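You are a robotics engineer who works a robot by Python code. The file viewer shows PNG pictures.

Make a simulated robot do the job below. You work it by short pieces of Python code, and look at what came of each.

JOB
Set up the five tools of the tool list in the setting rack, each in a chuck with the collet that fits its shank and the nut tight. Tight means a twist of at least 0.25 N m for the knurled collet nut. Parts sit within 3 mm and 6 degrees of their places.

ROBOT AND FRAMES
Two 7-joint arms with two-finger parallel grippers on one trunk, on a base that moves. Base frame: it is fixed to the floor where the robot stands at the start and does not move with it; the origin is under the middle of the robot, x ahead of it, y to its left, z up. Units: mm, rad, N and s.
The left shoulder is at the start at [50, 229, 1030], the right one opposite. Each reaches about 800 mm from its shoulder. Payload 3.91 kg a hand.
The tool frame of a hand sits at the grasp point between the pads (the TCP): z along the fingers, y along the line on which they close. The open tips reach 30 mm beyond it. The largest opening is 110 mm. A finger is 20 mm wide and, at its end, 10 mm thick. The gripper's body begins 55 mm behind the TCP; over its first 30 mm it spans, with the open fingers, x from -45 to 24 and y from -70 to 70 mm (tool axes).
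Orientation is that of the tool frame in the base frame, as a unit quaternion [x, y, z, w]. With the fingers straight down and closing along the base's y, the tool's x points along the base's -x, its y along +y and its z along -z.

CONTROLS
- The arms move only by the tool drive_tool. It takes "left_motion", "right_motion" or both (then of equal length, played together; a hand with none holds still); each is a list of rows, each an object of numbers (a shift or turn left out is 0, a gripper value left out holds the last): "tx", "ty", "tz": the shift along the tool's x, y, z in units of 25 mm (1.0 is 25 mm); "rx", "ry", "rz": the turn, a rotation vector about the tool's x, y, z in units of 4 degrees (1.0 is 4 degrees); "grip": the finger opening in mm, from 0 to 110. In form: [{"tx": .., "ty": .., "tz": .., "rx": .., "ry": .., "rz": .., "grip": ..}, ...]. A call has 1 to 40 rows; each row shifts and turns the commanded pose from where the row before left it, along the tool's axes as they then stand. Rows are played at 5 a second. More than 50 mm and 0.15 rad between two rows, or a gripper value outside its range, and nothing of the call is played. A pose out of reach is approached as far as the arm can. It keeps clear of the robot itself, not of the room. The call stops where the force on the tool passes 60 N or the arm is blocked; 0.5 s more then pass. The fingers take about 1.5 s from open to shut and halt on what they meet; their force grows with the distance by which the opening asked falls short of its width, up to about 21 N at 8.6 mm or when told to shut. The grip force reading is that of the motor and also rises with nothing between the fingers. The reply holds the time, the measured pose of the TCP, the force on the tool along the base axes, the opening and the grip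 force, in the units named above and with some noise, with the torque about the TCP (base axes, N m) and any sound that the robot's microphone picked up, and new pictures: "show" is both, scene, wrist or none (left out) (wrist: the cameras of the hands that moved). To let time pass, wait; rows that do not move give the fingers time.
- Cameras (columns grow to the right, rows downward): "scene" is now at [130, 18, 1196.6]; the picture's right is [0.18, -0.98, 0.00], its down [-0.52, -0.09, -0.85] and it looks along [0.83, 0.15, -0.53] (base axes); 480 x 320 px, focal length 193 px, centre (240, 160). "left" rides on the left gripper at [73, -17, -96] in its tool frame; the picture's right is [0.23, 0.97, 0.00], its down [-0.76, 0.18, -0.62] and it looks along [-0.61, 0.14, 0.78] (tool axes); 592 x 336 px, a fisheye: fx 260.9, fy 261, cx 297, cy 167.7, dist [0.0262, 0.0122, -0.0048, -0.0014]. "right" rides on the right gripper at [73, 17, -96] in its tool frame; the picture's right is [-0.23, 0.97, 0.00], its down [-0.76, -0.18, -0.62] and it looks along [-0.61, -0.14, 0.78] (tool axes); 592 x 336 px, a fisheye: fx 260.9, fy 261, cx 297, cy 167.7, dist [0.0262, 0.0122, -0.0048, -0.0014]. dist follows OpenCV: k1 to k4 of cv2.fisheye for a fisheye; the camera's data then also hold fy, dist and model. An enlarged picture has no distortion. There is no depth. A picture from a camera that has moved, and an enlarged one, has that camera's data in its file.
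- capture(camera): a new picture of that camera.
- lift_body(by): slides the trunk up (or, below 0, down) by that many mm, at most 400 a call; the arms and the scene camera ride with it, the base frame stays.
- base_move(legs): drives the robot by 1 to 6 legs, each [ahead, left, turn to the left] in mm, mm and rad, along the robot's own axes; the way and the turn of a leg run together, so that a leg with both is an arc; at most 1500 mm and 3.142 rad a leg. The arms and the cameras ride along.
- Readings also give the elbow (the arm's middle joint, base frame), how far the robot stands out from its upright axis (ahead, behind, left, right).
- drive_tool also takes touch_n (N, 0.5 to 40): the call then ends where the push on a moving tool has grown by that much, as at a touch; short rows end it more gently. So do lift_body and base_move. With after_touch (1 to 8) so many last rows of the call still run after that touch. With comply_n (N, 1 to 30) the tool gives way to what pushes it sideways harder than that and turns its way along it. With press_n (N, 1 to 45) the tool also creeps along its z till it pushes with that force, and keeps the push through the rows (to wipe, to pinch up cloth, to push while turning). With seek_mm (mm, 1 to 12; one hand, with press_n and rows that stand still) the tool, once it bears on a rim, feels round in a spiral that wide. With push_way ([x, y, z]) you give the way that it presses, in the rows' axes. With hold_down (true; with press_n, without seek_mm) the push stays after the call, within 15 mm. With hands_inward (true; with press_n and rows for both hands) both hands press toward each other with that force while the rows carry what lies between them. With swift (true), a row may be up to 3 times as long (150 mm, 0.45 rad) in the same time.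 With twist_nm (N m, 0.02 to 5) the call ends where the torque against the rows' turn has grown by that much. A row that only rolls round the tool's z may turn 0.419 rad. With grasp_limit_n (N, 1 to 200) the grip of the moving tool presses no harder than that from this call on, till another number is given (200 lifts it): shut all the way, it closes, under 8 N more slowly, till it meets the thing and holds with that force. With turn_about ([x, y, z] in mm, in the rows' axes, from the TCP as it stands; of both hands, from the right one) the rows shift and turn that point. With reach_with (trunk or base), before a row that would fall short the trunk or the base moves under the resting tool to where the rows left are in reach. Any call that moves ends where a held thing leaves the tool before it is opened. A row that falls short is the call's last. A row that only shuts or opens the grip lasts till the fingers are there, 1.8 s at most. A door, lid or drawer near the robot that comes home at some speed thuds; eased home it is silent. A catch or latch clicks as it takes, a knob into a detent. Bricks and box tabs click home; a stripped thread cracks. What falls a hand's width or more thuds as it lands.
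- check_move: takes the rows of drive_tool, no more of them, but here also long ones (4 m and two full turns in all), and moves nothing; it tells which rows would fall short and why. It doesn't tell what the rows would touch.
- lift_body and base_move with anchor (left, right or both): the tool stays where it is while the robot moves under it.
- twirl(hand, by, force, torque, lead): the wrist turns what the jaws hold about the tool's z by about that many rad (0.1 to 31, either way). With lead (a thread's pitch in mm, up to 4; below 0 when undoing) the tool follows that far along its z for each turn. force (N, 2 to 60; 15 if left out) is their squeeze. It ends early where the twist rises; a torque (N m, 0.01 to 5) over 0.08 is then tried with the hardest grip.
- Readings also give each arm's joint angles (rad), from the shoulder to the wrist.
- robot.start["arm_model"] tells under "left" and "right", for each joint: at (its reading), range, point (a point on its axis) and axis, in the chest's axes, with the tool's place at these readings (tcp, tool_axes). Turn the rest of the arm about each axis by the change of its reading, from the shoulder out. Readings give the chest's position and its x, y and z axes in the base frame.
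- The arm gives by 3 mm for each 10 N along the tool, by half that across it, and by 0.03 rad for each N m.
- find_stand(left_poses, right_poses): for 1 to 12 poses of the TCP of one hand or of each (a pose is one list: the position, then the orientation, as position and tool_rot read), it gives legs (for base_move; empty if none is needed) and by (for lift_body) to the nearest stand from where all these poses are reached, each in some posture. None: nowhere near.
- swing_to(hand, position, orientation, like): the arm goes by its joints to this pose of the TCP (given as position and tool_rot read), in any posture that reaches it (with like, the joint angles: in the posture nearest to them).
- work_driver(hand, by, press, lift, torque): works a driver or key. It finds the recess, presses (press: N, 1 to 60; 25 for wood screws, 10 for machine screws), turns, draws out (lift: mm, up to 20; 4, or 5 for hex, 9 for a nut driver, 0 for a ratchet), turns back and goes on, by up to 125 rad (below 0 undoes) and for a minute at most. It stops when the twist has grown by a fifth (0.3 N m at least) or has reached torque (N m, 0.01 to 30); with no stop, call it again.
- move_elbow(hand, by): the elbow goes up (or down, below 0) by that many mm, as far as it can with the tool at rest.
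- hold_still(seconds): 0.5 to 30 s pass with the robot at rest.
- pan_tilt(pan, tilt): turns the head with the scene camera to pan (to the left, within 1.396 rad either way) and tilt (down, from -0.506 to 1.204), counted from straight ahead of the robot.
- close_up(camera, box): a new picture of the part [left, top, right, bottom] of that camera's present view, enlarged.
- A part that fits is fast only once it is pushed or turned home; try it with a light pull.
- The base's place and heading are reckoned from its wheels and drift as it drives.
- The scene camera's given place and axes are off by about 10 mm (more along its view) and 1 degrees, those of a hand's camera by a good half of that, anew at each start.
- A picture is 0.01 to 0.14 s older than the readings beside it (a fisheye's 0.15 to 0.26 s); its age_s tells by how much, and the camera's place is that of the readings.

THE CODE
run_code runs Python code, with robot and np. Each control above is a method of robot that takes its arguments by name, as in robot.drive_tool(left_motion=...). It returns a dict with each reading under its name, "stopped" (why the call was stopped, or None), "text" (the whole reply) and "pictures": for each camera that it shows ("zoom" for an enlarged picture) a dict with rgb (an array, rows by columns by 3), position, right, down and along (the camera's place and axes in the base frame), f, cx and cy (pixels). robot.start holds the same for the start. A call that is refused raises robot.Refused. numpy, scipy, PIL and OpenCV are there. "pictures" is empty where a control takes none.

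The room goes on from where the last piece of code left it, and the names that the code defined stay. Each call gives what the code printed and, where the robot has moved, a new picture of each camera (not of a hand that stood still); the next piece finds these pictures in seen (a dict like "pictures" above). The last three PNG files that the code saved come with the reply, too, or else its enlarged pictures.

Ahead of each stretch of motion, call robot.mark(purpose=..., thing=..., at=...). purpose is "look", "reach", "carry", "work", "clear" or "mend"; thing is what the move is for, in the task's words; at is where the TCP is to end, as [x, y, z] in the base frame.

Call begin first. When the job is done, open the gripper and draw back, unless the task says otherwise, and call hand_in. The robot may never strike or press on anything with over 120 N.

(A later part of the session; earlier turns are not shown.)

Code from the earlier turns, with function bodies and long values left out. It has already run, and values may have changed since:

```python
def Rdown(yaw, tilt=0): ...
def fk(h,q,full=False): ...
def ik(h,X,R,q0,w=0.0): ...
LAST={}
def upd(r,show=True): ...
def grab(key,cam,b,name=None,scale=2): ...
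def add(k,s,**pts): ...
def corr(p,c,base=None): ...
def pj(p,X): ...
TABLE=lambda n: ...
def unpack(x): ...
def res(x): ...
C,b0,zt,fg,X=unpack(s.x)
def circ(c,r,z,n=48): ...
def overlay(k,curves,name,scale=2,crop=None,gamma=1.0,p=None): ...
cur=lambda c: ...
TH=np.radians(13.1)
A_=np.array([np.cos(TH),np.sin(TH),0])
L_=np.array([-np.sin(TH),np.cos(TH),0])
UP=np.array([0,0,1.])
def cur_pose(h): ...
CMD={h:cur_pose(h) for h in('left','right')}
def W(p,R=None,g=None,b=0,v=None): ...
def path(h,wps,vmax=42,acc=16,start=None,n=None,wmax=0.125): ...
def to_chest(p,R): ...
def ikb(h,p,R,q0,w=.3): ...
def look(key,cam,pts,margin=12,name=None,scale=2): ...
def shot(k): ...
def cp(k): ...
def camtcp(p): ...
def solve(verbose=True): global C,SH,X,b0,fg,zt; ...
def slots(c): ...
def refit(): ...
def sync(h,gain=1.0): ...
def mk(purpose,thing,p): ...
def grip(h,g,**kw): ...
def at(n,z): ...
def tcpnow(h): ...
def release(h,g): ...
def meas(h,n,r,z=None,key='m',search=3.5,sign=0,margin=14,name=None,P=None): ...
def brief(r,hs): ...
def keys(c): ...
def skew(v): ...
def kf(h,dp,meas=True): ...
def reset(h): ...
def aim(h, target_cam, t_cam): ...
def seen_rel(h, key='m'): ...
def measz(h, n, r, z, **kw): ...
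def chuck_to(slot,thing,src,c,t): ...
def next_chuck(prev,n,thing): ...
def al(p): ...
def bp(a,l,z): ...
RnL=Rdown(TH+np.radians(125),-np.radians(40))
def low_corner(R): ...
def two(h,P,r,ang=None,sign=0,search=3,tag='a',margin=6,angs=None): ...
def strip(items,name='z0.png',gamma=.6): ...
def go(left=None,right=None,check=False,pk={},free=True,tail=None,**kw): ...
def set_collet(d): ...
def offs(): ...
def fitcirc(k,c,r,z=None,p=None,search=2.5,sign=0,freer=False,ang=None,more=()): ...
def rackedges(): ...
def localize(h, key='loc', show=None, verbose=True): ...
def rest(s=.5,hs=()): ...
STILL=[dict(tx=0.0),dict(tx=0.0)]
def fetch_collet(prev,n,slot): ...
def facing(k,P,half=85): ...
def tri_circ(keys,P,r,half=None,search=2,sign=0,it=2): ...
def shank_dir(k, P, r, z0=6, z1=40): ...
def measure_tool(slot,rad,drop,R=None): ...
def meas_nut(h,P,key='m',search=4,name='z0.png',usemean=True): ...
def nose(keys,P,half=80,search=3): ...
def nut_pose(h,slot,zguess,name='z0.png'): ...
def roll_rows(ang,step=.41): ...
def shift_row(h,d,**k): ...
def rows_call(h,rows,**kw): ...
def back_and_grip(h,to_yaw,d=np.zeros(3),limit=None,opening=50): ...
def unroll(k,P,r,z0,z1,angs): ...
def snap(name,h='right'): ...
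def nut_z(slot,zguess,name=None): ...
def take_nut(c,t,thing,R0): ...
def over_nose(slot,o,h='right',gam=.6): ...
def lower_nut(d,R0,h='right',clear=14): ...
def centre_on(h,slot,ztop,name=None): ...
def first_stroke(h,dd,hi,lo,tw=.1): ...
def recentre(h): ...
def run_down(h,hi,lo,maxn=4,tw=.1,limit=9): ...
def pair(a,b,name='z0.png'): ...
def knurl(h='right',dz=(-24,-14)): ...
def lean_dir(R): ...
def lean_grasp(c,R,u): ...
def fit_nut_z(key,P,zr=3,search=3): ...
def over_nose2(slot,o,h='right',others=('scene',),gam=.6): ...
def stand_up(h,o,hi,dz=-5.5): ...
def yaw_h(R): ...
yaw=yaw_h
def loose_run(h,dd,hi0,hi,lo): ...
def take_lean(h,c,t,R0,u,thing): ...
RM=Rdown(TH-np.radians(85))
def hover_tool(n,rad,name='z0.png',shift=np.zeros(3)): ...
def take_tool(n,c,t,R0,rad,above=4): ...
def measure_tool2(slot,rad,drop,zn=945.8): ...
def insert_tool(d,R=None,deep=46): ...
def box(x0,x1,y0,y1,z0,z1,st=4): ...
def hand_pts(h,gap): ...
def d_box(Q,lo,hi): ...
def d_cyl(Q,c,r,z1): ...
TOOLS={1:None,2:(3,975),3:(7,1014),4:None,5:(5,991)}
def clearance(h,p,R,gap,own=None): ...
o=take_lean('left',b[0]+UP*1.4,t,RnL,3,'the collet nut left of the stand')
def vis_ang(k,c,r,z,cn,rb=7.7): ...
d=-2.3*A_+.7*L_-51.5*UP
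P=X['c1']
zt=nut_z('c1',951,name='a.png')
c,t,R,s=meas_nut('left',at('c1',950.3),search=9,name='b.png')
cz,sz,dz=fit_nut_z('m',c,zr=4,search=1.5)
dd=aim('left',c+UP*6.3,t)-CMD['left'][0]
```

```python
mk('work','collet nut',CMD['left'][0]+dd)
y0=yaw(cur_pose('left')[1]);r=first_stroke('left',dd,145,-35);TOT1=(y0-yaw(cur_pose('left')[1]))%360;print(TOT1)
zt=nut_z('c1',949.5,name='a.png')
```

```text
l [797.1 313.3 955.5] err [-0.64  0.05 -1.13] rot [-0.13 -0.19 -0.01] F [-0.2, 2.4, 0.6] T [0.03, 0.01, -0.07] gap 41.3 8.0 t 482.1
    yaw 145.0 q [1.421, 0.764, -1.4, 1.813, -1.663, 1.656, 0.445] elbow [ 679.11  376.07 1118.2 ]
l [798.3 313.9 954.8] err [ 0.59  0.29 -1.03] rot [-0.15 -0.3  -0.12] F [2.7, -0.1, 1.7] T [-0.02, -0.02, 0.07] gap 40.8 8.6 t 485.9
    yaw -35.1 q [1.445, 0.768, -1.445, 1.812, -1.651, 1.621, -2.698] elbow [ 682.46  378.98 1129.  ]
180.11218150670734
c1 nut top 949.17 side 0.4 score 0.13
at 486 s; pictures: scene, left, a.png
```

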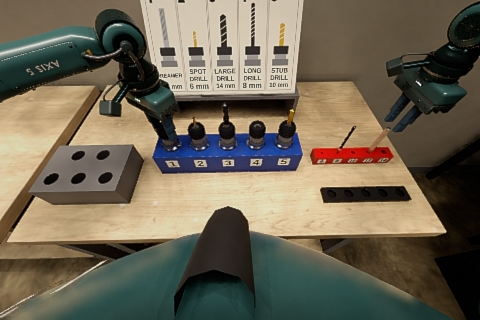

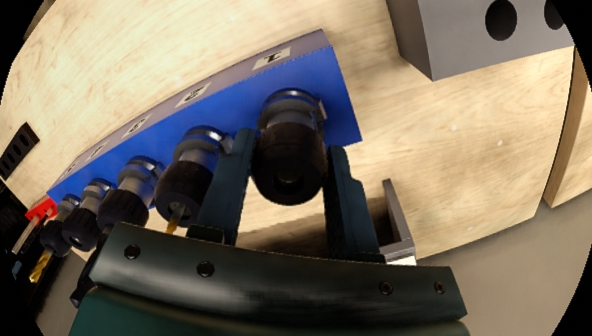

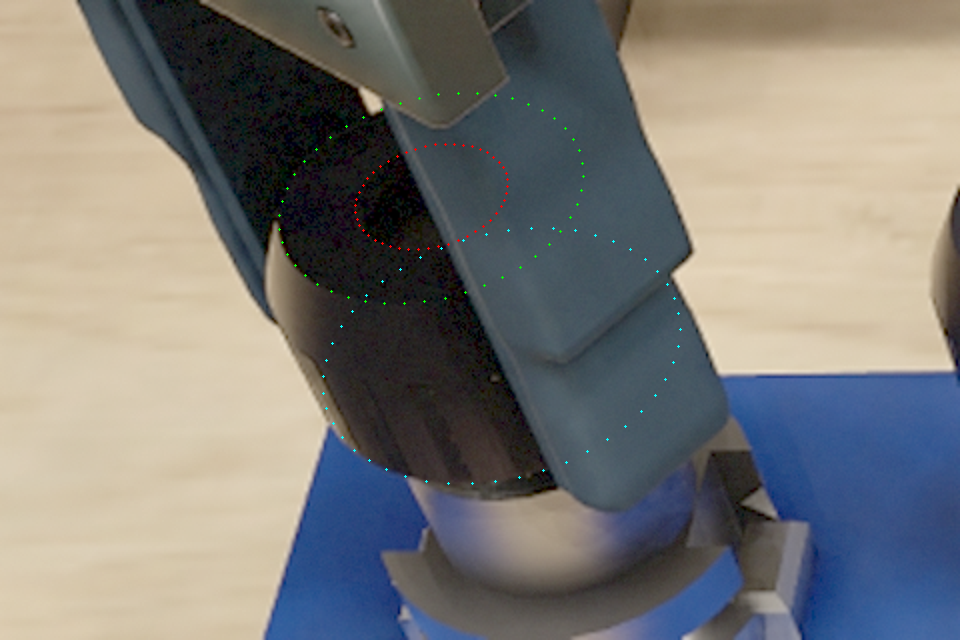

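```python
print(robot.check_move(left_motion=roll_rows(-np.radians(290)))['text'])
mk('work','collet nut',CMD['left'][0]-UP*3.6)
r=run_down('left',255,-35,maxn=3)
zt=nut_z('c1',946,name='a.png')
```

```text
every row is in reach
l [798.1 314.1 954.8] err [-0.01  0.51 -0.16] rot [-0.38 -0.22  0.12] F [3.7, -0.1, 0.6] T [0.0, 0.04, -0.06] gap 41.9 8.3 t 490.6
    yaw -104.9 q [1.36, 0.757, -1.335, 1.806, -1.7, 1.686, 2.354] elbow [ 681.23  372.39 1111.6 ]
l [798.7 313.6 954. ] err [ 0.59  0.01 -0.96] rot [-0.24 -0.17  0.22] F [0.8, -0.9, -0.3] T [0.02, 0.0, -0.01] gap 41.4 8.1 t 494.9
    yaw -34.8 q [1.471, 0.771, -1.468, 1.81, -1.632, 1.613, -2.691] elbow [ 682.78  372.85 1130.7 ]
l [798.5 313.2 954. ] err [ 0.27 -0.26  0.31] rot [-0.06 -0.07  0.12] F [2.8, 0.9, -0.3] T [-0.01, 0.01, -0.05] gap 41.9 8.1 t 499.7
    yaw -104.9 q [1.389, 0.756, -1.36, 1.803, -1.682, 1.682, 2.361] elbow [ 682.53  371.37 1111.8 ]
l [797.7 313.2 953.3] err [-0.53 -0.26 -0.39] rot [-0.17 -0.41  0.11] F [2.0, 0.7, -0.5] T [0.06, -0.03, -0.01] gap 41.6 7.8 t 504.1
    yaw -34.9 q [1.454, 0.768, -1.456, 1.812, -1.648, 1.618, -2.691] elbow [ 679.97  375.35 1129.8 ]
l [799.1 312.5 952.6] err [ 0.57 -1.06  0.22] rot [-0.22 -0.22  0.28] F [3.0, 1.0, 0.0] T [-0.03, -0.02, -0.08] gap 40.5 8.4 t 508.7
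    yaw -104.7 q [1.377, 0.757, -1.354, 1.805, -1.689, 1.677, 2.361] elbow [ 681.51  371.4  1110.  ]
l [798.5 313.  950.6] err [-0.03 -0.56 -1.78] rot [-0.45 -0.01 -0.  ] F [0.2, -1.4, -0.2] T [-0.14, -0.06, 0.04] gap 40.5 7.9 t 512.9
    yaw -35.0 q [1.438, 0.766, -1.45, 1.803, -1.655, 1.613, -2.704] elbow [ 682.79  376.44 1128.  ]
turned 870.1815702908979
c1 nut top 946.31 side 0.34 score 0.14
at 513 s; pictures: scene, left, a.png
```

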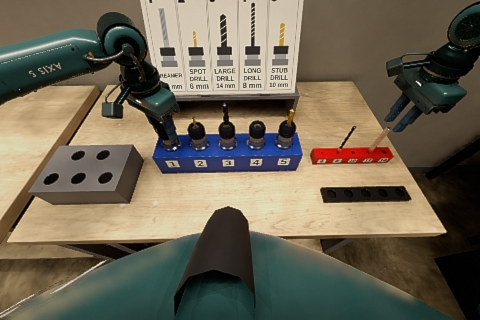

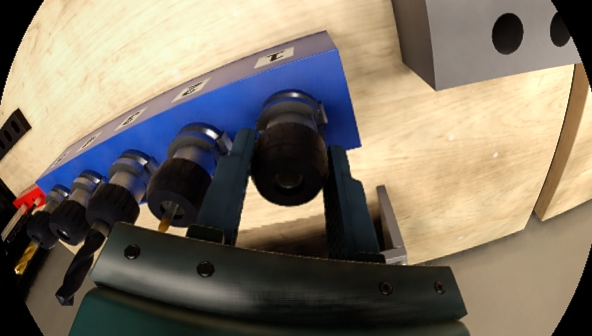

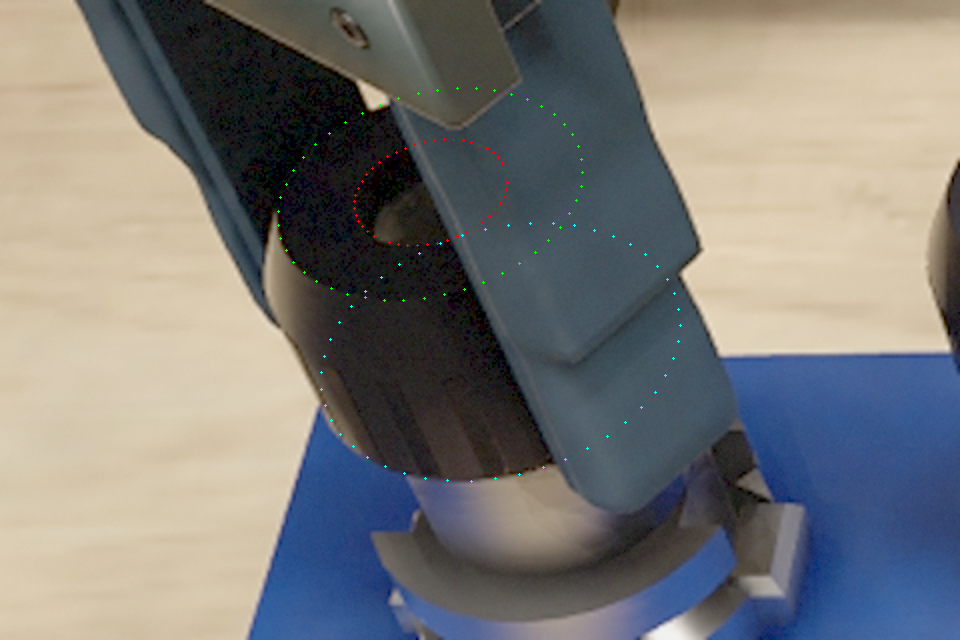

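```python
TOOLS[1]=(6,1030)
def side_pose(slot,psi,tilt,beyond=16,zc=928.5,c=None):
    R=Rdown(TH+np.radians(psi),np.radians(tilt));c=np.r_[X[slot][:2],zc] if c is None else c
    return c-R.apply([0,0,beyond]),R
for tilt in(-50,-60):
    q=LAST['left_joint angles'];q=list(q);q[6]=.5
    for psi in(130,150,170,190,205,220,130,110,90,70,50,35):
        p,R=side_pose('c1',psi,tilt);q,e=ikb('left',p,R,q)
        print(tilt,psi,np.round(q,2),np.round(e,2),clearance('left',p,R,52,own=1))
```

```text
-50 130 [ 1.17  1.26 -1.46  2.14 -1.89  0.54  0.08] 0.0 {'tip': ('flange1', 13.3), 'finger': ('tool1', 20.0), 'body': ('tool1', 32.4), 'plug': ('rack', 72.6), 'wrist': ('tool1', 58.9), 'cam': ('tool1', 28.2)}
-50 150 [ 0.99  1.2  -1.3   2.29 -2.52  0.81  0.84] 0.0 {'tip': ('flange1', 13.3), 'finger': ('tool1', 20.0), 'body': ('tool1', 32.4), 'plug': ('rack', 74.2), 'wrist': ('tool1', 58.9), 'cam': ('tool1', 28.2)}
-50 170 [ 0.93  1.03 -1.27  2.35 -2.78  1.24  1.23] 0.0 {'tip': ('flange1', 13.3), 'finger': ('nut2', 12.2), 'body': ('tool1', 32.4), 'plug': ('tool1', 76.0), 'wrist': ('tool1', 58.9), 'cam': ('tool1', 28.2)}
-50 190 [ 1.11  0.84 -1.46  2.31 -2.83  1.64  1.6 ] 0.0 {'tip': ('flange1', 13.3), 'finger': ('nut2', 10.0), 'body': ('tool2', 29.0), 'plug': ('nut2', 51.2), 'wrist': ('tool1', 58.9), 'cam': ('tool1', 28.2)}
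-50 205 [ 1.09  0.68 -1.43  2.22 -2.82  1.91  1.75] 0.0 {'tip': ('flange1', 13.3), 'finger': ('nut2', 4.1), 'body': ('tool2', 14.5), 'plug': ('nut2', 34.4), 'wrist': ('tool1', 58.9), 'cam': ('tool1', 28.2)}
-50 220 [ 1.42  0.55 -1.75  2.09 -2.49  1.98  2.2 ] 0.0 {'tip': ('flange1', 13.3), 'finger': ('nut2', 0.0), 'body': ('tool2', 2.3), 'plug': ('nut2', 21.5), 'wrist': ('tool2', 53.1), 'cam': ('tool1', 28.2)}
-50 130 [ 1.47  1.25 -1.8   2.14 -1.89  0.44  0.14] 0.0 {'tip': ('flange1', 13.3), 'finger': ('tool1', 20.0), 'body': ('tool1', 32.4), 'plug': ('rack', 72.6), 'wrist': ('tool1', 58.9), 'cam': ('tool1', 28.2)}
-50 110 [ 1.29  1.21 -1.55  1.94 -1.15  0.65 -0.81] 0.0 {'tip': ('flange1', 13.3), 'finger': ('tool1', 20.0), 'body': ('tool1', 32.4), 'plug': ('rack', 74.7), 'wrist': ('tool1', 58.9), 'cam': ('tool1', 28.2)}
-50 90 [ 1.25  1.09 -1.46  1.7  -0.91  0.99 -1.25] 0.0 {'tip': ('flange1', 13.3), 'finger': ('tool1', 20.0), 'body': ('tool1', 32.4), 'plug': ('tool1', 76.0), 'wrist': ('tool1', 58.9), 'cam': ('tool1', 28.2)}
-50 70 [ 1.28  0.93 -1.44  1.46 -0.85  1.33 -1.54] 0.0 {'tip': ('flange1', 13.3), 'finger': ('tool1', 20.0), 'body': ('tool1', 32.4), 'plug': ('card', 72.6), 'wrist': ('tool1', 58.9), 'cam': ('tool1', 28.2)}
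-50 50 [ 1.32  0.74 -1.47  1.22 -0.87  1.64 -1.79] 0.0 {'tip': ('flange1', 13.3), 'finger': ('tool1', 20.0), 'body': ('tool1', 32.4), 'plug': ('card', 41.8), 'wrist': ('card', 49.0), 'cam': ('tool1', 28.2)}
-50 35 [ 1.36  0.6  -1.5   1.05 -0.92  1.84 -1.99] 0.0 {'tip': ('flange1', 13.3), 'finger': ('tool1', 20.0), 'body': ('tool1', 32.4), 'plug': ('card', 33.7), 'wrist': ('card', 4.7), 'cam': ('tool1', 28.2)}
-60 130 [ 1.12  1.31 -1.52  2.13 -1.93  0.26  0.05] 0.0 {'tip': ('flange1', 14.4), 'finger': ('tool1', 20.0), 'body': ('tool1', 43.0), 'plug': ('block', 58.7), 'wrist': ('tool1', 76.4), 'cam': ('tool1', 42.1)}
-60 150 [ 0.72  1.23 -1.14  2.3  -2.83  0.66  0.98] 0.0 {'tip': ('nut2', 13.8), 'finger': ('tool1', 20.0), 'body': ('tool1', 43.0), 'plug': ('block', 58.7), 'wrist': ('tool1', 76.4), 'cam': ('tool1', 42.1)}
-60 170 [ 0.06  0.58 -0.27  2.36 -2.83  1.2   0.45] 24.03 {'tip': ('flange1', 14.4), 'finger': ('nut2', 13.1), 'body': ('tool1', 43.0), 'plug': ('block', 63.5), 'wrist': ('tool1', 76.4), 'cam': ('tool1', 42.1)}
-60 190 [ 1.8   0.6  -2.35  2.33 -2.83  1.56  2.26] 0.0 {'tip': ('flange1', 14.4), 'finger': ('nut2', 10.0), 'body': ('nut2', 32.7), 'plug': ('nut2', 52.9), 'wrist': ('tool1', 76.4), 'cam': ('tool1', 42.1)}
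-60 205 [ 1.72  0.48 -2.21  2.22 -2.6   1.77  2.37] 0.0 {'tip': ('flange1', 14.4), 'finger': ('nut2', 4.1), 'body': ('nut2', 16.3), 'plug': ('nut2', 34.1), 'wrist': ('nut2', 69.2), 'cam': ('tool1', 42.1)}
-60 220 [ 1.65  0.39 -2.1   2.07 -2.41  1.94  2.47] 0.0 {'tip': ('flange1', 14.4), 'finger': ('nut2', 0.0), 'body': ('nut2', 2.2), 'plug': ('nut2', 17.7), 'wrist': ('nut2', 53.0), 'cam': ('tool1', 42.1)}
-60 130 [ 1.83  1.22 -2.34  2.13 -2.83  0.08  1.08] 0.0 {'tip': ('flange1', 14.4), 'finger': ('tool1', 20.0), 'body': ('tool1', 43.0), 'plug': ('block', 58.7), 'wrist': ('tool1', 76.4), 'cam': ('tool1', 42.1)}
-60 110 [ 1.95  1.06 -2.54  1.9  -2.83 -0.4   1.  ] 12.11 {'tip': ('flange1', 14.4), 'finger': ('tool1', 20.0), 'body': ('tool1', 43.0), 'plug': ('block', 58.7), 'wrist': ('tool1', 76.4), 'cam': ('tool1', 42.1)}
-60 90 [ 1.86  0.88 -2.54  1.6  -2.83 -0.86  0.91] 30.73 {'tip': ('flange1', 14.4), 'finger': ('tool1', 20.0), 'body': ('tool1', 43.0), 'plug': ('block', 60.0), 'wrist': ('tool1', 76.4), 'cam': ('tool1', 42.1)}
-60 70 [ 1.74  0.66 -2.54  1.24 -2.83 -1.32  0.85] 47.1 {'tip': ('flange1', 14.4), 'finger': ('tool1', 20.0), 'body': ('tool1', 43.0), 'plug': ('block', 58.7), 'wrist': ('tool1', 76.4), 'cam': ('tool1', 42.1)}
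-60 50 [ 1.54  0.39 -2.54  0.69 -2.83 -1.85  0.81] 63.75 {'tip': ('flange1', 14.4), 'finger': ('tool1', 20.0), 'body': ('tool1', 43.0), 'plug': ('card', 38.2), 'wrist': ('card', 49.0), 'cam': ('tool1', 42.1)}
-60 35 [ 1.5   0.3  -2.54  0.56 -2.83 -1.98  0.75] 79.95 {'tip': ('flange1', 14.4), 'finger': ('tool1', 20.0), 'body': ('card', 37.7), 'plug': ('card', 29.1), 'wrist': ('card', 4.7), 'cam': ('tool1', 42.1)}
at 513 s; pictures: none, as the robot has not moved
```

```python
p0=CMD['left'][0];RP=Rdown(TH+np.radians(150),np.radians(-46));pP=bp(790,320,1000)
wl=[W(p0+UP*42,Rdown(TH+np.radians(-15)),g=60,b=15),W(bp(835,190,1010),Rdown(TH+np.radians(50),np.radians(-8)),g=64,b=25),W(bp(812,262,1008),Rdown(TH+np.radians(105),np.radians(-25)),g=64,b=25),W(pP,RP,g=64)]
r=go(left=wl,check=True)
mk('clear','collet nut',pP)
if 'every row' in r['text']:
    release('left',54);r=go(left=wl,grasp_limit_n=200);print(LAST['left_joint angles'])
c,t,s=hover_tool('t12',6,shift=-L_*5)
```

```text
30 every row is in reach
l [798.9 313.4 953.2] err [ 0.37 -0.16  0.82] rot [-0.24 -0.17  0.22] F [-0.4, -0.4, -0.1] T [-0.02, -0.03, -0.03] gap 54.4 0.0 t 513.5
l [694.6 490.9 997.5] err [-2.31  0.17 -2.5 ] rot [-0.36  0.02  0.39] F [0.7, -0.1, -0.2] T [0.03, -0.02, 0.01] gap 64.4 0.1 t 520.0
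[1.306, 1.843, -1.433, 2.213, -1.433, 0.641, -0.201]
t12 d [-1.59 -1.91  0.  ] 0.6 in tool [  3.11  -1.97 137.5 ]
at 520 s; pictures: scene, left, z0.png
```

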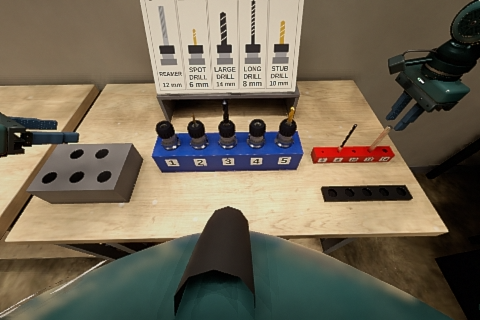

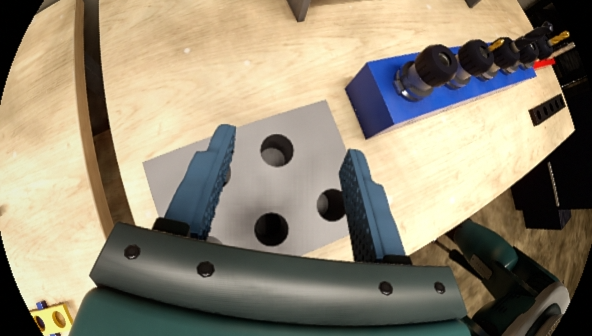

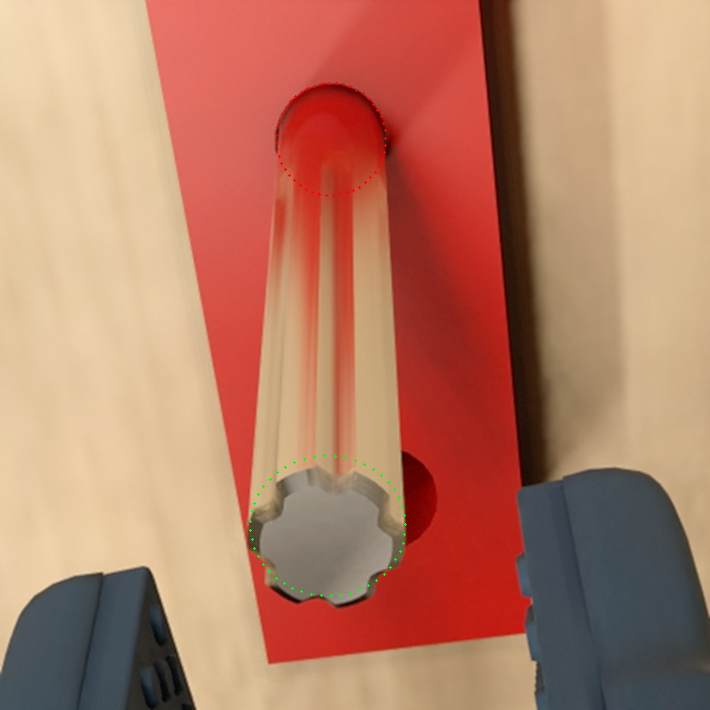

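```python
mk('reach','reamer',np.r_[c[:2],X['t12'][2]+4])
drop=take_tool('t12',c,t,RM,6);print(drop)
p0=CMD['right'][0];zh=945.8+drop+10
ph=at('q1',zh)
wr=[W(p0+UP*40,RM,b=8,v=14),W(bp(795,-400,1030),RM,b=40),W(bp(785,-250,zh+8),RM,b=60),W(bp(785,60,zh+8),RM,b=40),W(ph+UP*4-A_*10,RM,b=5,v=25),W(ph,RM,v=8)]
r=go(right=wr,check=True)
q=LAST['right_joint angles'];print(q,ikb('right',ph,RM,q))
snap('x').save('a.png')
```

```text
r [ 928.2 -229.5  931.7] err [1.13 1.08 0.53] rot [0.   0.   0.04] F [0.1, -0.4, 0.2] T [0.0, -0.01, 0.02] gap 25.3 0.0 t 521.1
r [ 928.7 -229.6  932.6] err [1.29 0.67 1.19] rot [ 0.   -0.    0.03] F [-0.7, -0.4, 1.1] T [0.0, 0.04, 0.02] gap 11.2 21.0 t 521.9
124.68362067706266
23 every row is in reach
[1.466, 1.133, -1.525, 1.628, 1.525, -1.524, 1.955] (array([ 1.86, -0.37, -1.57,  0.79,  1.83, -1.65,  2.64]), np.float64(9.40862002032856))
at 522 s; pictures: scene, right, a.png
```

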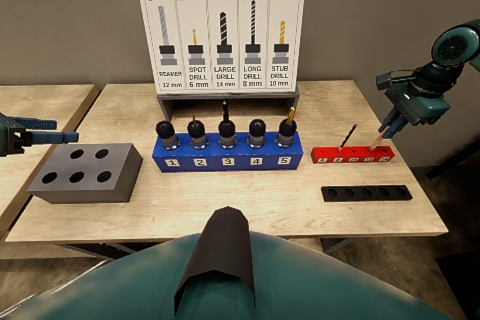

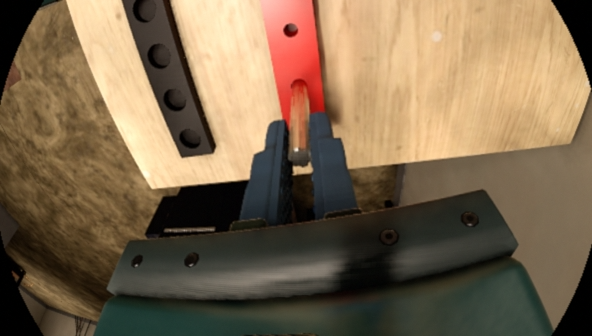

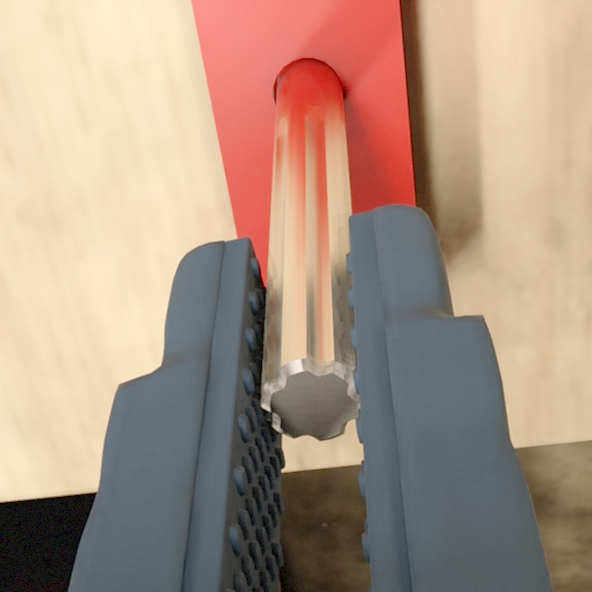

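```python
r=go(right=wr+[W(ph-UP*55,RM)],check=True)
for e in (A_*20,L_*30,UP*25): r=go(right=wr+[W(ph+e,RM)],check=True)
q=LAST['right_joint angles']
for l in range(-400,123,58):
    p=bp(800 if l<100 else 851,l,zh);q,e=ikb('right',p,RM,q);print(l,np.round(q,2),round(e,2))
print(robot.start['arm_model']['right']['range'])
```

```text
26 right hand would fall short: row 22 (row 22: joint 2 at its end (1 is at the shoulder); short by 4.0 mm and 0.0 rad; another posture of the arm reaches the last pose; with reach_with the robot looks for a place from which the rows are in reach)
24 right hand would fall short: row 22, 23, 24 (row 22: joint 2 at its end (1 is at the shoulder); short by 7.0 mm and 0.0 rad; no clear posture reaches the last pose from here; it does with the base 100.0 mm ahead and 0.0 to the left; it does with the tool turned by [0.227, -0.122, 0.0] rad about the base axes; with reach_with the robot looks for a place from which the rows are in reach)
25 right hand would fall short: row 23, 24, 25 (row 23: joint 2 at its end (1 is at the shoulder); short by 4.0 mm and 0.0 rad; no clear posture reaches the last pose from here; it does with the base 100.0 mm ahead and 0.0 to the left; it does with the tool turned by [0.227, -0.122, 0.0] rad about the base axes; with reach_with the robot looks for a place from which the rows are in reach)
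24 right hand would fall short: row 22, 24 (row 22: joint 2 at its end (1 is at the shoulder); short by 5.0 mm and 0.0 rad; the last pose is in reach with the trunk moved by 100.0 mm; with reach_with the robot looks for a place from which the rows are in reach)
-400 [ 1.73  1.17 -1.39  1.83  1.72 -1.88  2.15] 0.0
-342 [ 1.74  1.06 -1.39  1.89  1.76 -1.86  2.32] 0.0
-284 [ 1.74  0.92 -1.39  1.91  1.78 -1.83  2.49] 0.0
-226 [ 1.75  0.76 -1.4   1.89  1.79 -1.8   2.63] 0.0
-168 [ 1.76  0.59 -1.41  1.84  1.8  -1.78  2.75] 0.0
-110 [ 1.77  0.42 -1.43  1.75  1.79 -1.76  2.83] 0.0
-52 [ 1.78  0.24 -1.44  1.63  1.79 -1.74  2.88] 0.0
6 [ 1.79  0.06 -1.45  1.47  1.78 -1.73  2.9 ] 0.0
64 [ 1.8  -0.13 -1.46  1.26  1.77 -1.72  2.89] 0.0
122 [ 1.86 -0.37 -1.57  0.79  1.83 -1.65  2.64] 9.48
[[-1.15192, 2.96706], [-0.40143, 2.56563], [-2.56563, 2.56563], [0.03491, 2.51327], [-2.86234, 2.86234], [-2.00713, 2.00713], [-3.00197, 3.00197]]
at 522 s; pictures: scene
```

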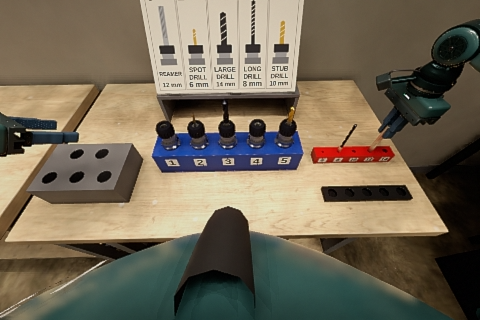

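```python
print(LAST.get('trunk'),[ (k,v) for k,v in LAST.items() if not k.startswith(('left_','right_'))])
qs=np.array([1.8,-0.13,-1.46,1.26,1.77,-1.72,2.89])
for name,off in(('none',0*UP),('up60',UP*60),('up100',UP*100),('left40',L_*40),('left60',L_*60),('left80',L_*80)):
    out=[]
    for z in(zh,zh-50):
        q=qs
        for l in range(60,200,4):
            q,e=ikb('right',bp(851,l,z)-off,RM,q)
            if e>.5: break
        out.append(l)
    print(name,out)
for off in (L_*60,):
    q=[1.17,1.26,-1.46,2.14,-1.89,.54,.08]
    for psi in(130,150,170,190,170,150,130,110,90,70,50):
        p,R=side_pose('c1',psi,-46);q,e=ikb('left',p-off,R,q);print(psi,np.round(q,2),np.round(e,2))
```

```text
None [('stopped', None), ('clock', 521.9), ('trunk travel left (down, up)', [-373.0, 130.0]), ('robot x, y, heading', [389.0, 43.6, 0.21]), ('stands out', [530.0, 295.0, 592.0, 562.0]), ('chest position', [389.2, 40.4, 1150.9]), ('chest axes', [[0.9786, 0.2059, 0.0001], [-0.2059, 0.9786, -0.0001], [-0.0001, 0.0, 1.0]]), ('head pan, tilt', [0.002, 0.949]), ('arm_model', {'left': {'at': [-0.19373, 2.39494, 0.79378, 1.77325, -0.66305, 1.76034, -2.41903], 'range': [[-1.15192, 2.96706], [-0.40143, 2.56563], [-2.56563, 2.56563], [0.03491, 2.51327], [-2.86234, 2.86234], [-2.00713, 2.00713], [-3.00197, 3.00197]], 'point': [[50.0, 164.6, 0.0], [50.0, 229.0, 0.0], [63.1, 292.2, 67.0], [109.4, 429.1, 230.1], [186.1, 378.0, 263.6], [336.4, 245.5, 302.1], [336.4, 245.5, 247.1]], 'axis': [[0.0, -1.0, 0.0], [0.9813, 0.0, -0.1925], [-0.1413, -0.6792, -0.7202], [0.6079, 0.5146, -0.6046], [-0.7369, 0.6492, -0.1884], [0.661, 0.7504, -0.0002], [0.0001, 0.0001, 1.0]], 'slides': [False, False, False, False, False, False, False], 'tcp': [336.4, 245.5, 112.1], 'tool_axes': [[-1.0, -0.0003, 0.0001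], [-0.0003, 1.0, -0.0001], [-0.0001, -0.0001, -1.0]]}, 'right': {'at': [1.94255, 0.43494, -1.4207, 1.43012, 1.87885, -1.91114, 1.07512], 'range': [[-1.15192, 2.96706], [-0.40143, 2.56563], [-2.56563, 2.56563], [0.03491, 2.51327], [-2.86234, 2.86234], [-2.00713, 2.00713], [-3.00197, 3.00197]], 'point': [[50.0, -164.6, 0.0], [50.0, -229.0, 0.0], [128.6, -268.2, 30.6], [318.6, -341.7, 107.9], [377.5, -273.0, 145.7], [469.1, -103.9, 213.8], [469.1, -103.9, 158.8]], 'axis': [[0.0, -1.0, 0.0], [0.3632, 0.0, -0.9317], [0.845, -0.4213, 0.3294], [-0.4178, -0.1356, 0.8984], [0.4489, 0.8288, 0.3339], [0.8794, -0.4761, -0.0004], [-0.0003, 0.0002, -1.0]], 'slides': [False, False, False, False, False, False, False], 'tcp': [469.0, -103.8, 23.8], 'tool_axes': [[-1.0, 0.0006, 0.0003], [0.0006, 1.0, 0.0002], [-0.0003, 0.0002, -1.0]]}}), ('stops so far', 1), ('stopped in leg 1', "the robot was blocked (the scanner: something stands in the base's way); the commanded pose is now the measured one"), ("right joints allow a turn about the tool's z of", [1.047, -4.887]), ("left joints allow a turn about the tool's z of", [2.793, -3.142]), ('stopped in row 7 (left hand)', "the force on the tool changed by as much as was asked; the commanded pose now lies on the row's line, as far along as the tool got"), ('stopped in row 6 (left hand)', "the force on the tool changed by as much as was asked; the commanded pose now lies on the row's line, as far along as the tool got"), ('stopped in row 3 (left hand)', "the force on the tool changed by as much as was asked; the commanded pose now lies on the row's line, as far along as the tool got"), ('stopped in row 14 (right hand)', "the force on the tool changed by as much as was asked; the commanded pose now lies on the row's line, as far along as the tool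 got"), ('stopped in row 12 (right hand)', "the force on the tool changed by as much as was asked; the commanded pose now lies on the row's line, as far along as the tool got"), ('stopped in row 5 (right hand)', 'the torque grew by the amount asked; the commanded pose is now the measured one'), ('fingers rolled', 12.601), ('strokes', 6), ('stopped in row 9 (right hand)', "the force on the tool changed by as much as was asked; the commanded pose now lies on the row's line, as far along as the tool got"), ('stopped in row 19 (right hand)', 'the torque grew by the amount asked; the commanded pose is now the measured one'), ('stopped in row 10 (right hand)', "the force on the tool changed by as much as was asked; the commanded pose now lies on the row's line, as far along as the tool got"), ('stopped in row 13 (right hand)', "the force on the tool changed by as much as was asked; the commanded pose now lies on the row's line, as far along as the tool got"), ('stopped in row 6 (right hand)', "the force on the tool changed by as much as was asked; the commanded pose now lies on the row's line, as far along as the tool got"), ('stopped in row 12 (left hand)', "the force on the tool changed by as much as was asked; the commanded pose now lies on the row's line, as far along as the tool got")]
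none [108, 116]
up60 [116, 120]
up100 [120, 120]
left40 [148, 156]
left60 [168, 176]
left80 [188, 196]
130 [ 1.2   1.06 -1.43  2.16 -2.08  0.75  0.36] 0.0
150 [ 1.1   0.97 -1.35  2.27 -2.5   1.06  0.92] 0.0
170 [ 1.07  0.79 -1.34  2.29 -2.69  1.45  1.28] 0.0
190 [ 1.05  0.6  -1.34  2.21 -2.78  1.81  1.54] 0.0
170 [ 1.06  0.79 -1.34  2.29 -2.7   1.45  1.28] 0.0
150 [ 1.09  0.97 -1.35  2.27 -2.5   1.06  0.92] 0.0
130 [ 1.14  1.05 -1.36  2.16 -2.08  0.77  0.34] 0.0
110 [ 1.1   1.03 -1.26  1.99 -1.55  0.81 -0.4 ] 0.0
90 [ 1.08  0.93 -1.17  1.77 -1.25  1.07 -0.92] 0.0
70 [ 1.12  0.78 -1.16  1.54 -1.12  1.37 -1.27] 0.0
50 [ 1.19  0.62 -1.2   1.3  -1.1   1.65 -1.57] 0.0
at 522 s; pictures: none, as the robot has not moved
```

```python
def scene_reg():
    out={}
    for n,z in(('c1',946.3),('c4',945.7),('c2',945.8),('c5',945.8)):
        P=at(n,z);look('nz','scene',[P+UP*20,P+L_*28,P-L_*28-A_*16-UP*40],3)
        c,_,s=fitcirc('nz',P,17.05,search=6,more=[(8.55,0,0)]);out[n]=c;print(n,al(c-P),round(s,2))
    return out
reg0=scene_reg()
mk('carry','reamer',at('q1',zh))
r=go(right=[W(p0+UP*40,RM,b=8,v=14),W(bp(795,-400,1030),RM,b=40),W(bp(785,-250,zh+8),RM,b=60),W(bp(785,10,zh+8),RM)])
assert not r['stopped'] and r['right_finger_gap']>9
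b_0=np.array(LAST['robot x, y, heading']);ch0=np.array(LAST['chest position'])
r=upd(robot.base_move(legs=[[-2,50,0]]),False);print(r['stopped'],LAST['robot x, y, heading'],LAST['chest position'],LAST['chest axes'])
for h in('left','right'): print(h,al(cur_pose(h)[0]),al(CMD[h][0]));reset(h)
rest(.5)
reg1=scene_reg()
```

```text
c1 [-1.08  0.2   0.  ] 0.46
c4 [0.11 0.23 0.  ] 0.46
c2 [ 0.03 -0.11  0.  ] 0.41
c5 [-0.07  0.58  0.  ] 0.32
r [ 762.2  187.4 1089.8] err [-0.1  -0.26  1.32] rot [0.   0.   0.04] F [0.2, 0.0, -1.4] T [0.05, -0.01, 0.03] gap 11.6 20.7 t 525.7
None [377.4, 89.2, 0.209] [375.8, 89.2, 1152.0] [[0.9785, 0.2063, 0.0], [-0.2063, 0.9785, -0.0003], [-0.0001, 0.0003, 1.0]]
left [786.58 369.33 997.9 ] [789.41 320.16 998.89]
right [ 781.48   59.73 1090.1 ] [ 784.94    9.89 1089.01]
c1 [-0.9   0.77  0.  ] 0.45
c4 [0.35 0.84 0.  ] 0.41
c2 [0.03 0.56 0.  ] 0.42
c5 [0.01 1.13 0.  ] 0.32
at 528 s; pictures: scene, right, left, 816_zoom.png, 818_zoom.png, 820_zoom.png
```

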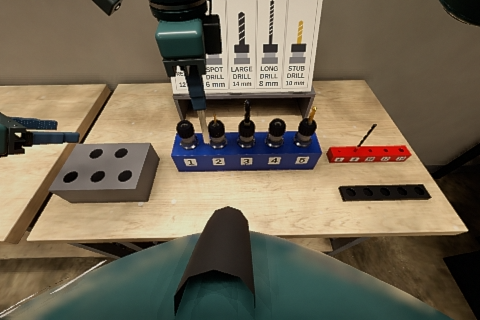

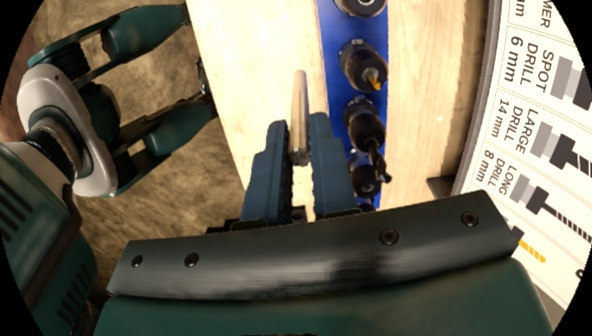

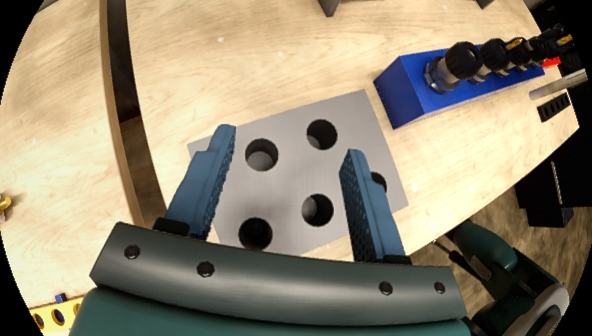

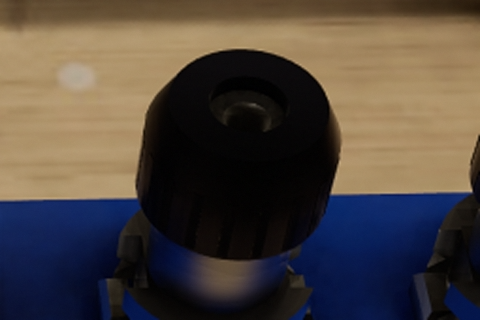

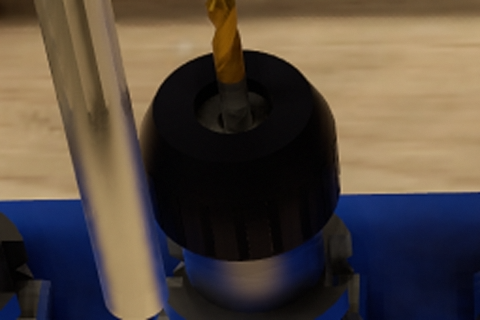

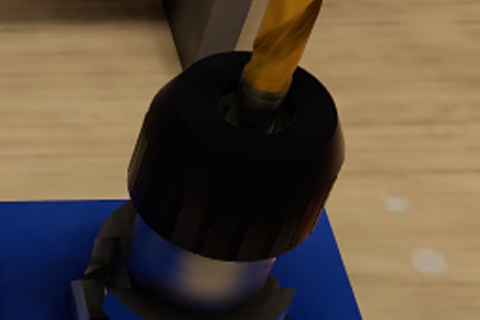

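```python
for k in list(X):
    if k[0] in'cqt' and k[1:].isdigit(): X[k]=X[k]+L_*.6
for k in('c1','q1'): X[k]=X[k]-A_*1.0
ph=at('q1',zh)
wr=[W(bp(825,116,zh+6),RM,b=15),W(ph,RM,v=14)]
r=go(right=wr+[W(ph-UP*55,RM)],check=True)
if 'every row' in r['text']:
    r=go(right=wr,tail=STILL);print(LAST['right_joint angles'])
    d=measure_tool2('q1',6,drop,945.9)
```

```text
9 every row is in reach
r [ 800.2  311.5 1080.2] err [ 0.06 -0.45 -0.28] rot [0.   0.   0.13] F [-0.2, -0.2, -0.8] T [-0.01, 0.03, -0.03] gap 11.6 21.2 t 529.3
[1.834, -0.223, -1.55, 0.967, 1.805, -1.684, 2.667]
nut [849.31 120.95 945.9 ] [850.33 122.71 945.9 ] [0.4, 0.4] foot [851.81 123.02 954.02] [0.07 0.07] [0.65, 0.21] offset [-1.48 -0.3  -8.12] foot in tool [  0.5   -0.16 125.97]
th -0.0 0.0 [-0.99  0.12  0.  ]
ts 0.2 0.0 [ 0.36 -0.93  0.  ]
at 529 s; pictures: scene, right, z0.png
```

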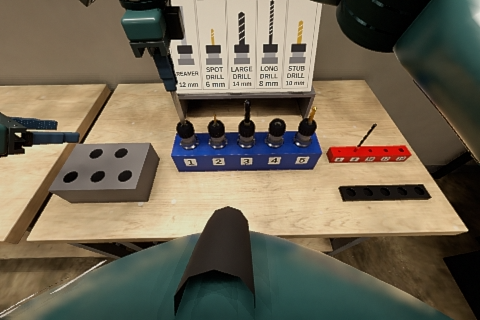

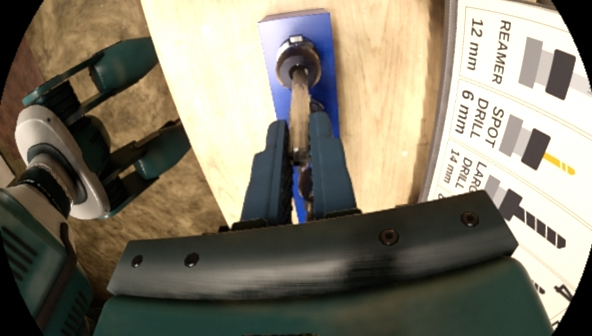

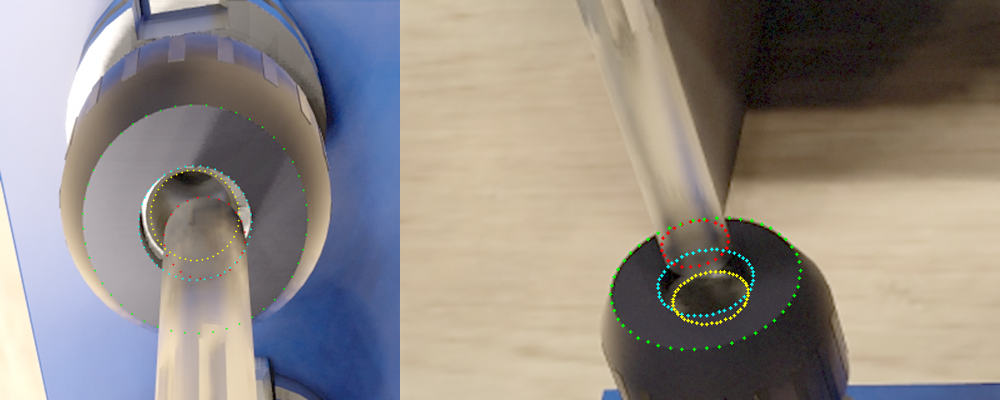

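```python
q=at('q1',945.9);Pq=bp(850.33,122.71,945.9);Pb=Pq-d
look('t2','scene',[q+UP*26,q+L_*18,q-L_*18-A_*10],1)
overlay('t2',[circ(Pb,6,Pb[2],16),circ(Pq,8.55,945.9,16)],'a.png',2,gamma=.5)
# side offset of the shank from scene view only
print(shank_dir('t2',Pb,6,3,18))
```

```text
(np.float64(0.09999999999999987), np.float64(0.004000000000000073), array([ 0.56, -0.83,  0.  ]))
at 529 s; pictures: a.png
```

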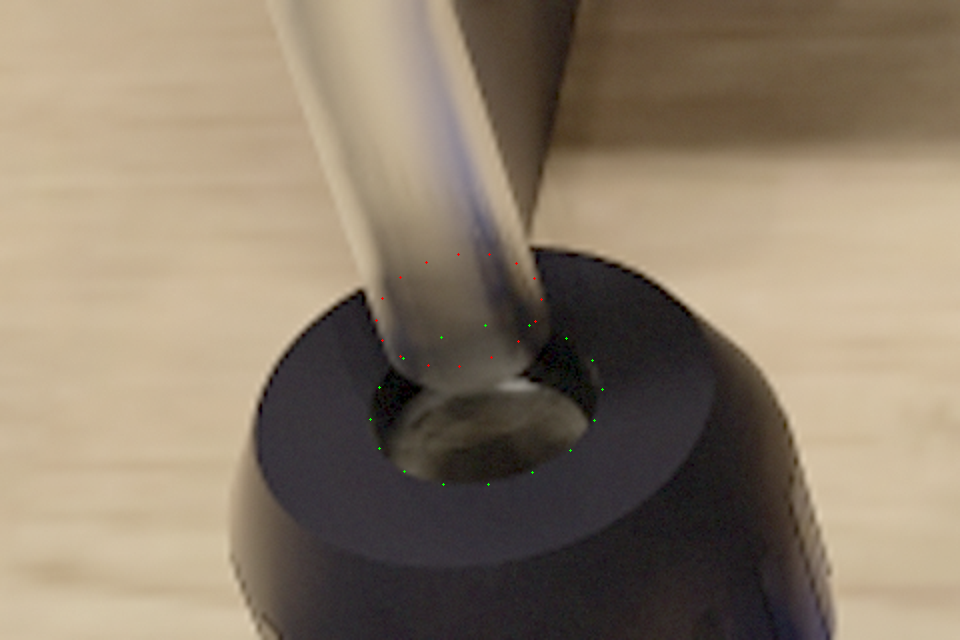

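```python
d=-1.45*A_-0.05*L_-6*UP
mk('carry','reamer',cur_pose('right')[0]+d-UP*39)
dep=insert_tool(d,RM)
look('t2','scene',[q+UP*100,q+L_*30,q-L_*30-A_*20-UP*30],2,'a.png',2)
```

```text
r [ 800.7  310.8 1034.6] err [ 1.94 -0.46  6.4 ] rot [ 0.09 -0.07  0.04] F [-0.1, 1.0, 0.4] T [0.04, -0.06, -0.03] gap 11.6 20.9 t 532.4
    ["stopped in row 12 (right hand): the force on the tool changed by as much as was asked; the commanded pose now lies on the row's line, as far along as the tool got"]
depth 39.600000000000136
at 532 s; pictures: scene, right, a.png
```

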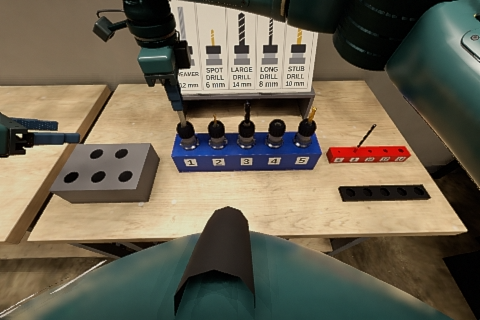

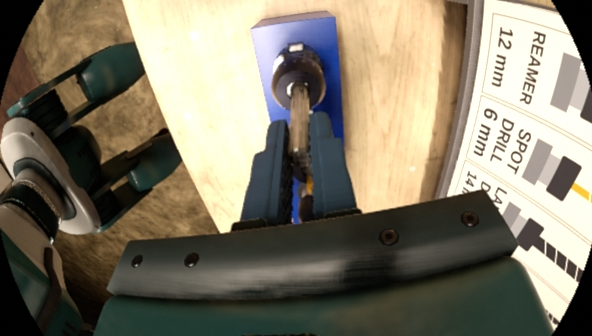

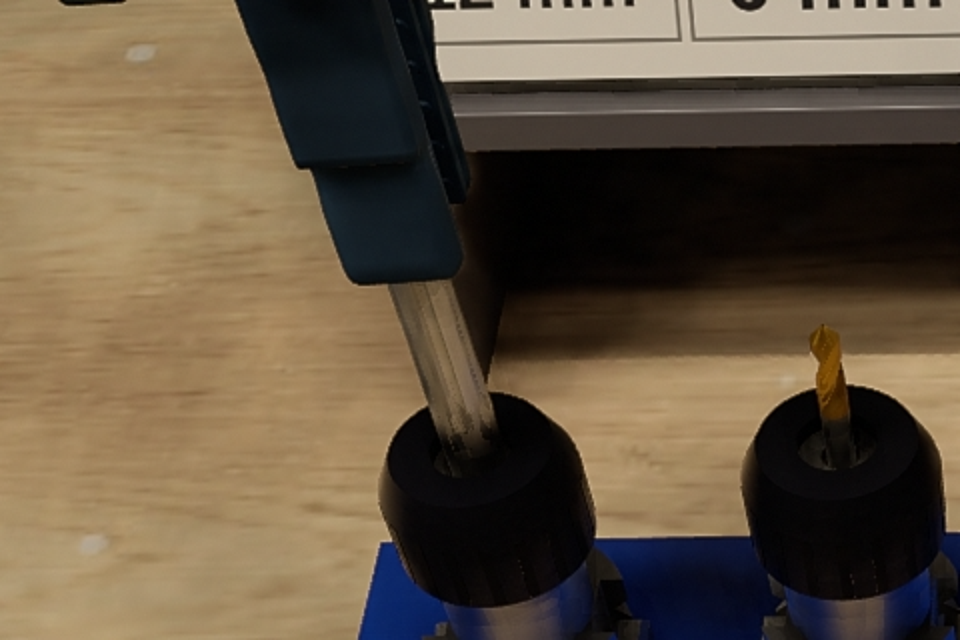

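```python
p0=CMD['right'][0];print(p0,cur_pose('right')[0])
pt=X['t8']+UP*39
mk('clear','reamer',p0+UP*42);release('right',25)
wr=[W(p0+UP*44,RM,b=10,v=16),W(bp(851,-200,1082),RM,b=60),W(pt+UP*45,RM,b=30),W(pt,RM,v=20)]
r=go(right=wr,check=True)
if 'every row' in r['text']:
    mk('reach','long drill',pt);r=go(right=wr,tail=STILL)
    c,t,s=hover_tool('t8',4,shift=-L_*3)
```

```text
[ 798.76  311.26 1034.53] [ 800.7  310.8 1034.6]
r [ 800.6  310.8 1034.5] err [ 1.84 -0.46 -0.03] rot [ 0.09 -0.07  0.04] F [0.5, -0.1, 1.5] T [-0.01, 0.02, -0.02] gap 24.9 0.1 t 533.0
18 every row is in reach
r [ 907.6 -142.7  975.4] err [ 1.04 -2.31 -1.54] rot [ 0.09 -0.07  0.04] F [0.5, -0.1, 0.0] T [0.02, -0.02, 0.03] gap 24.9 0.0 t 537.0
t8 d [-1.48 -3.63  0.  ] 0.62 in tool [  1.32  -2.15 145.33]
at 537 s; pictures: scene, right, z0.png
```

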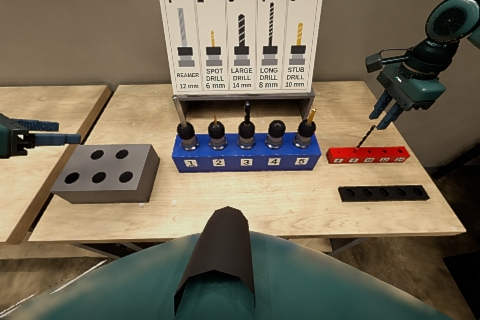

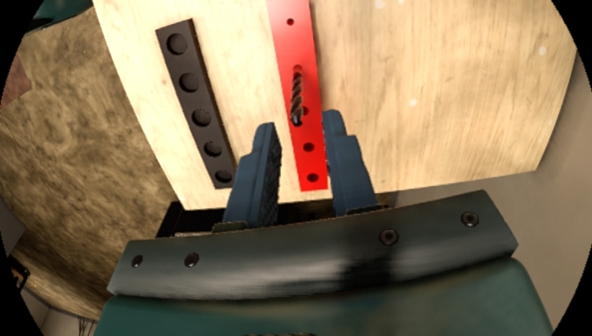

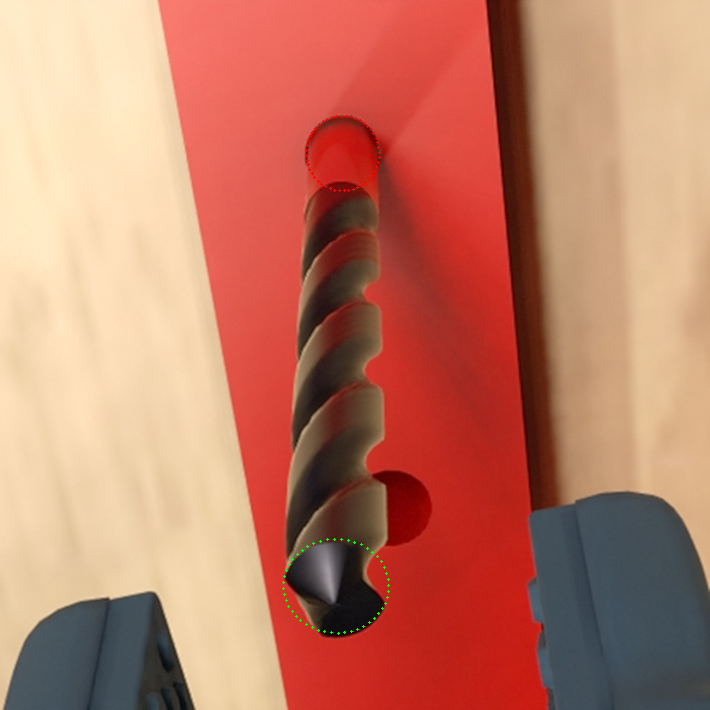

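```python
mk('reach','long drill',np.r_[c[:2],X['t8'][2]+2])
drop=take_tool('t8',c,t,RM,4,above=2)+1;print(drop)
p0=CMD['right'][0];zh=945.8+drop+11
ph=at('q4',zh)
wr=[W(p0+UP*40,RM,b=8,v=14),W(bp(815,-300,1070),RM,b=35),W(bp(797,-215,zh+10),RM,b=30),W(bp(803,-135,zh+8),RM,b=25),W(ph+UP*3-A_*10-L_*3,RM,b=4,v=22),W(ph,RM,v=8)]
r=go(right=wr+[W(ph-UP*55,RM)],check=True)
if 'every row' in r['text']:
    mk('carry','long drill',ph-UP*50);r=go(right=wr,tail=STILL)
    d=measure_tool2('q4',4,drop,945.7)
```

```text
r [ 906.8 -140.7  938. ] err [ 2.    0.64 -1.89] rot [0.   0.   0.04] F [0.4, -0.3, 0.7] T [0.01, -0.01, 0.0] gap 24.9 0.0 t 538.2
r [ 906.7 -140.6  938.1] err [ 1.13  0.47 -0.97] rot [-0.03  0.01 -0.02] F [-0.2, -0.3, -0.8] T [-0.02, 0.0, -0.03] gap 6.9 20.7 t 539.0
133.84602215326436
18 every row is in reach
r [ 853.2   91.  1091.7] err [ 0.44 -1.37  1.05] rot [0.   0.   0.04] F [-0.2, -0.3, -1.0] T [-0.03, 0.0, -0.01] gap 6.9 21.0 t 542.5
nut [ 850.27 -104.88  945.7 ] [ 851.77 -103.48  945.7 ] [0.49, 0.45] foot [ 854.28 -104.62  956.94] [0.05 0.05] [0.8, 0.61] offset [ -2.5    1.14 -11.24] foot in tool [ -0.25  -0.28 133.6 ]
th -0.1 0.23 [-0.99  0.12  0.  ]
ts -0.1 0.23 [-0.27 -0.96  0.  ]
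at 543 s; pictures: scene, right, z0.png
```

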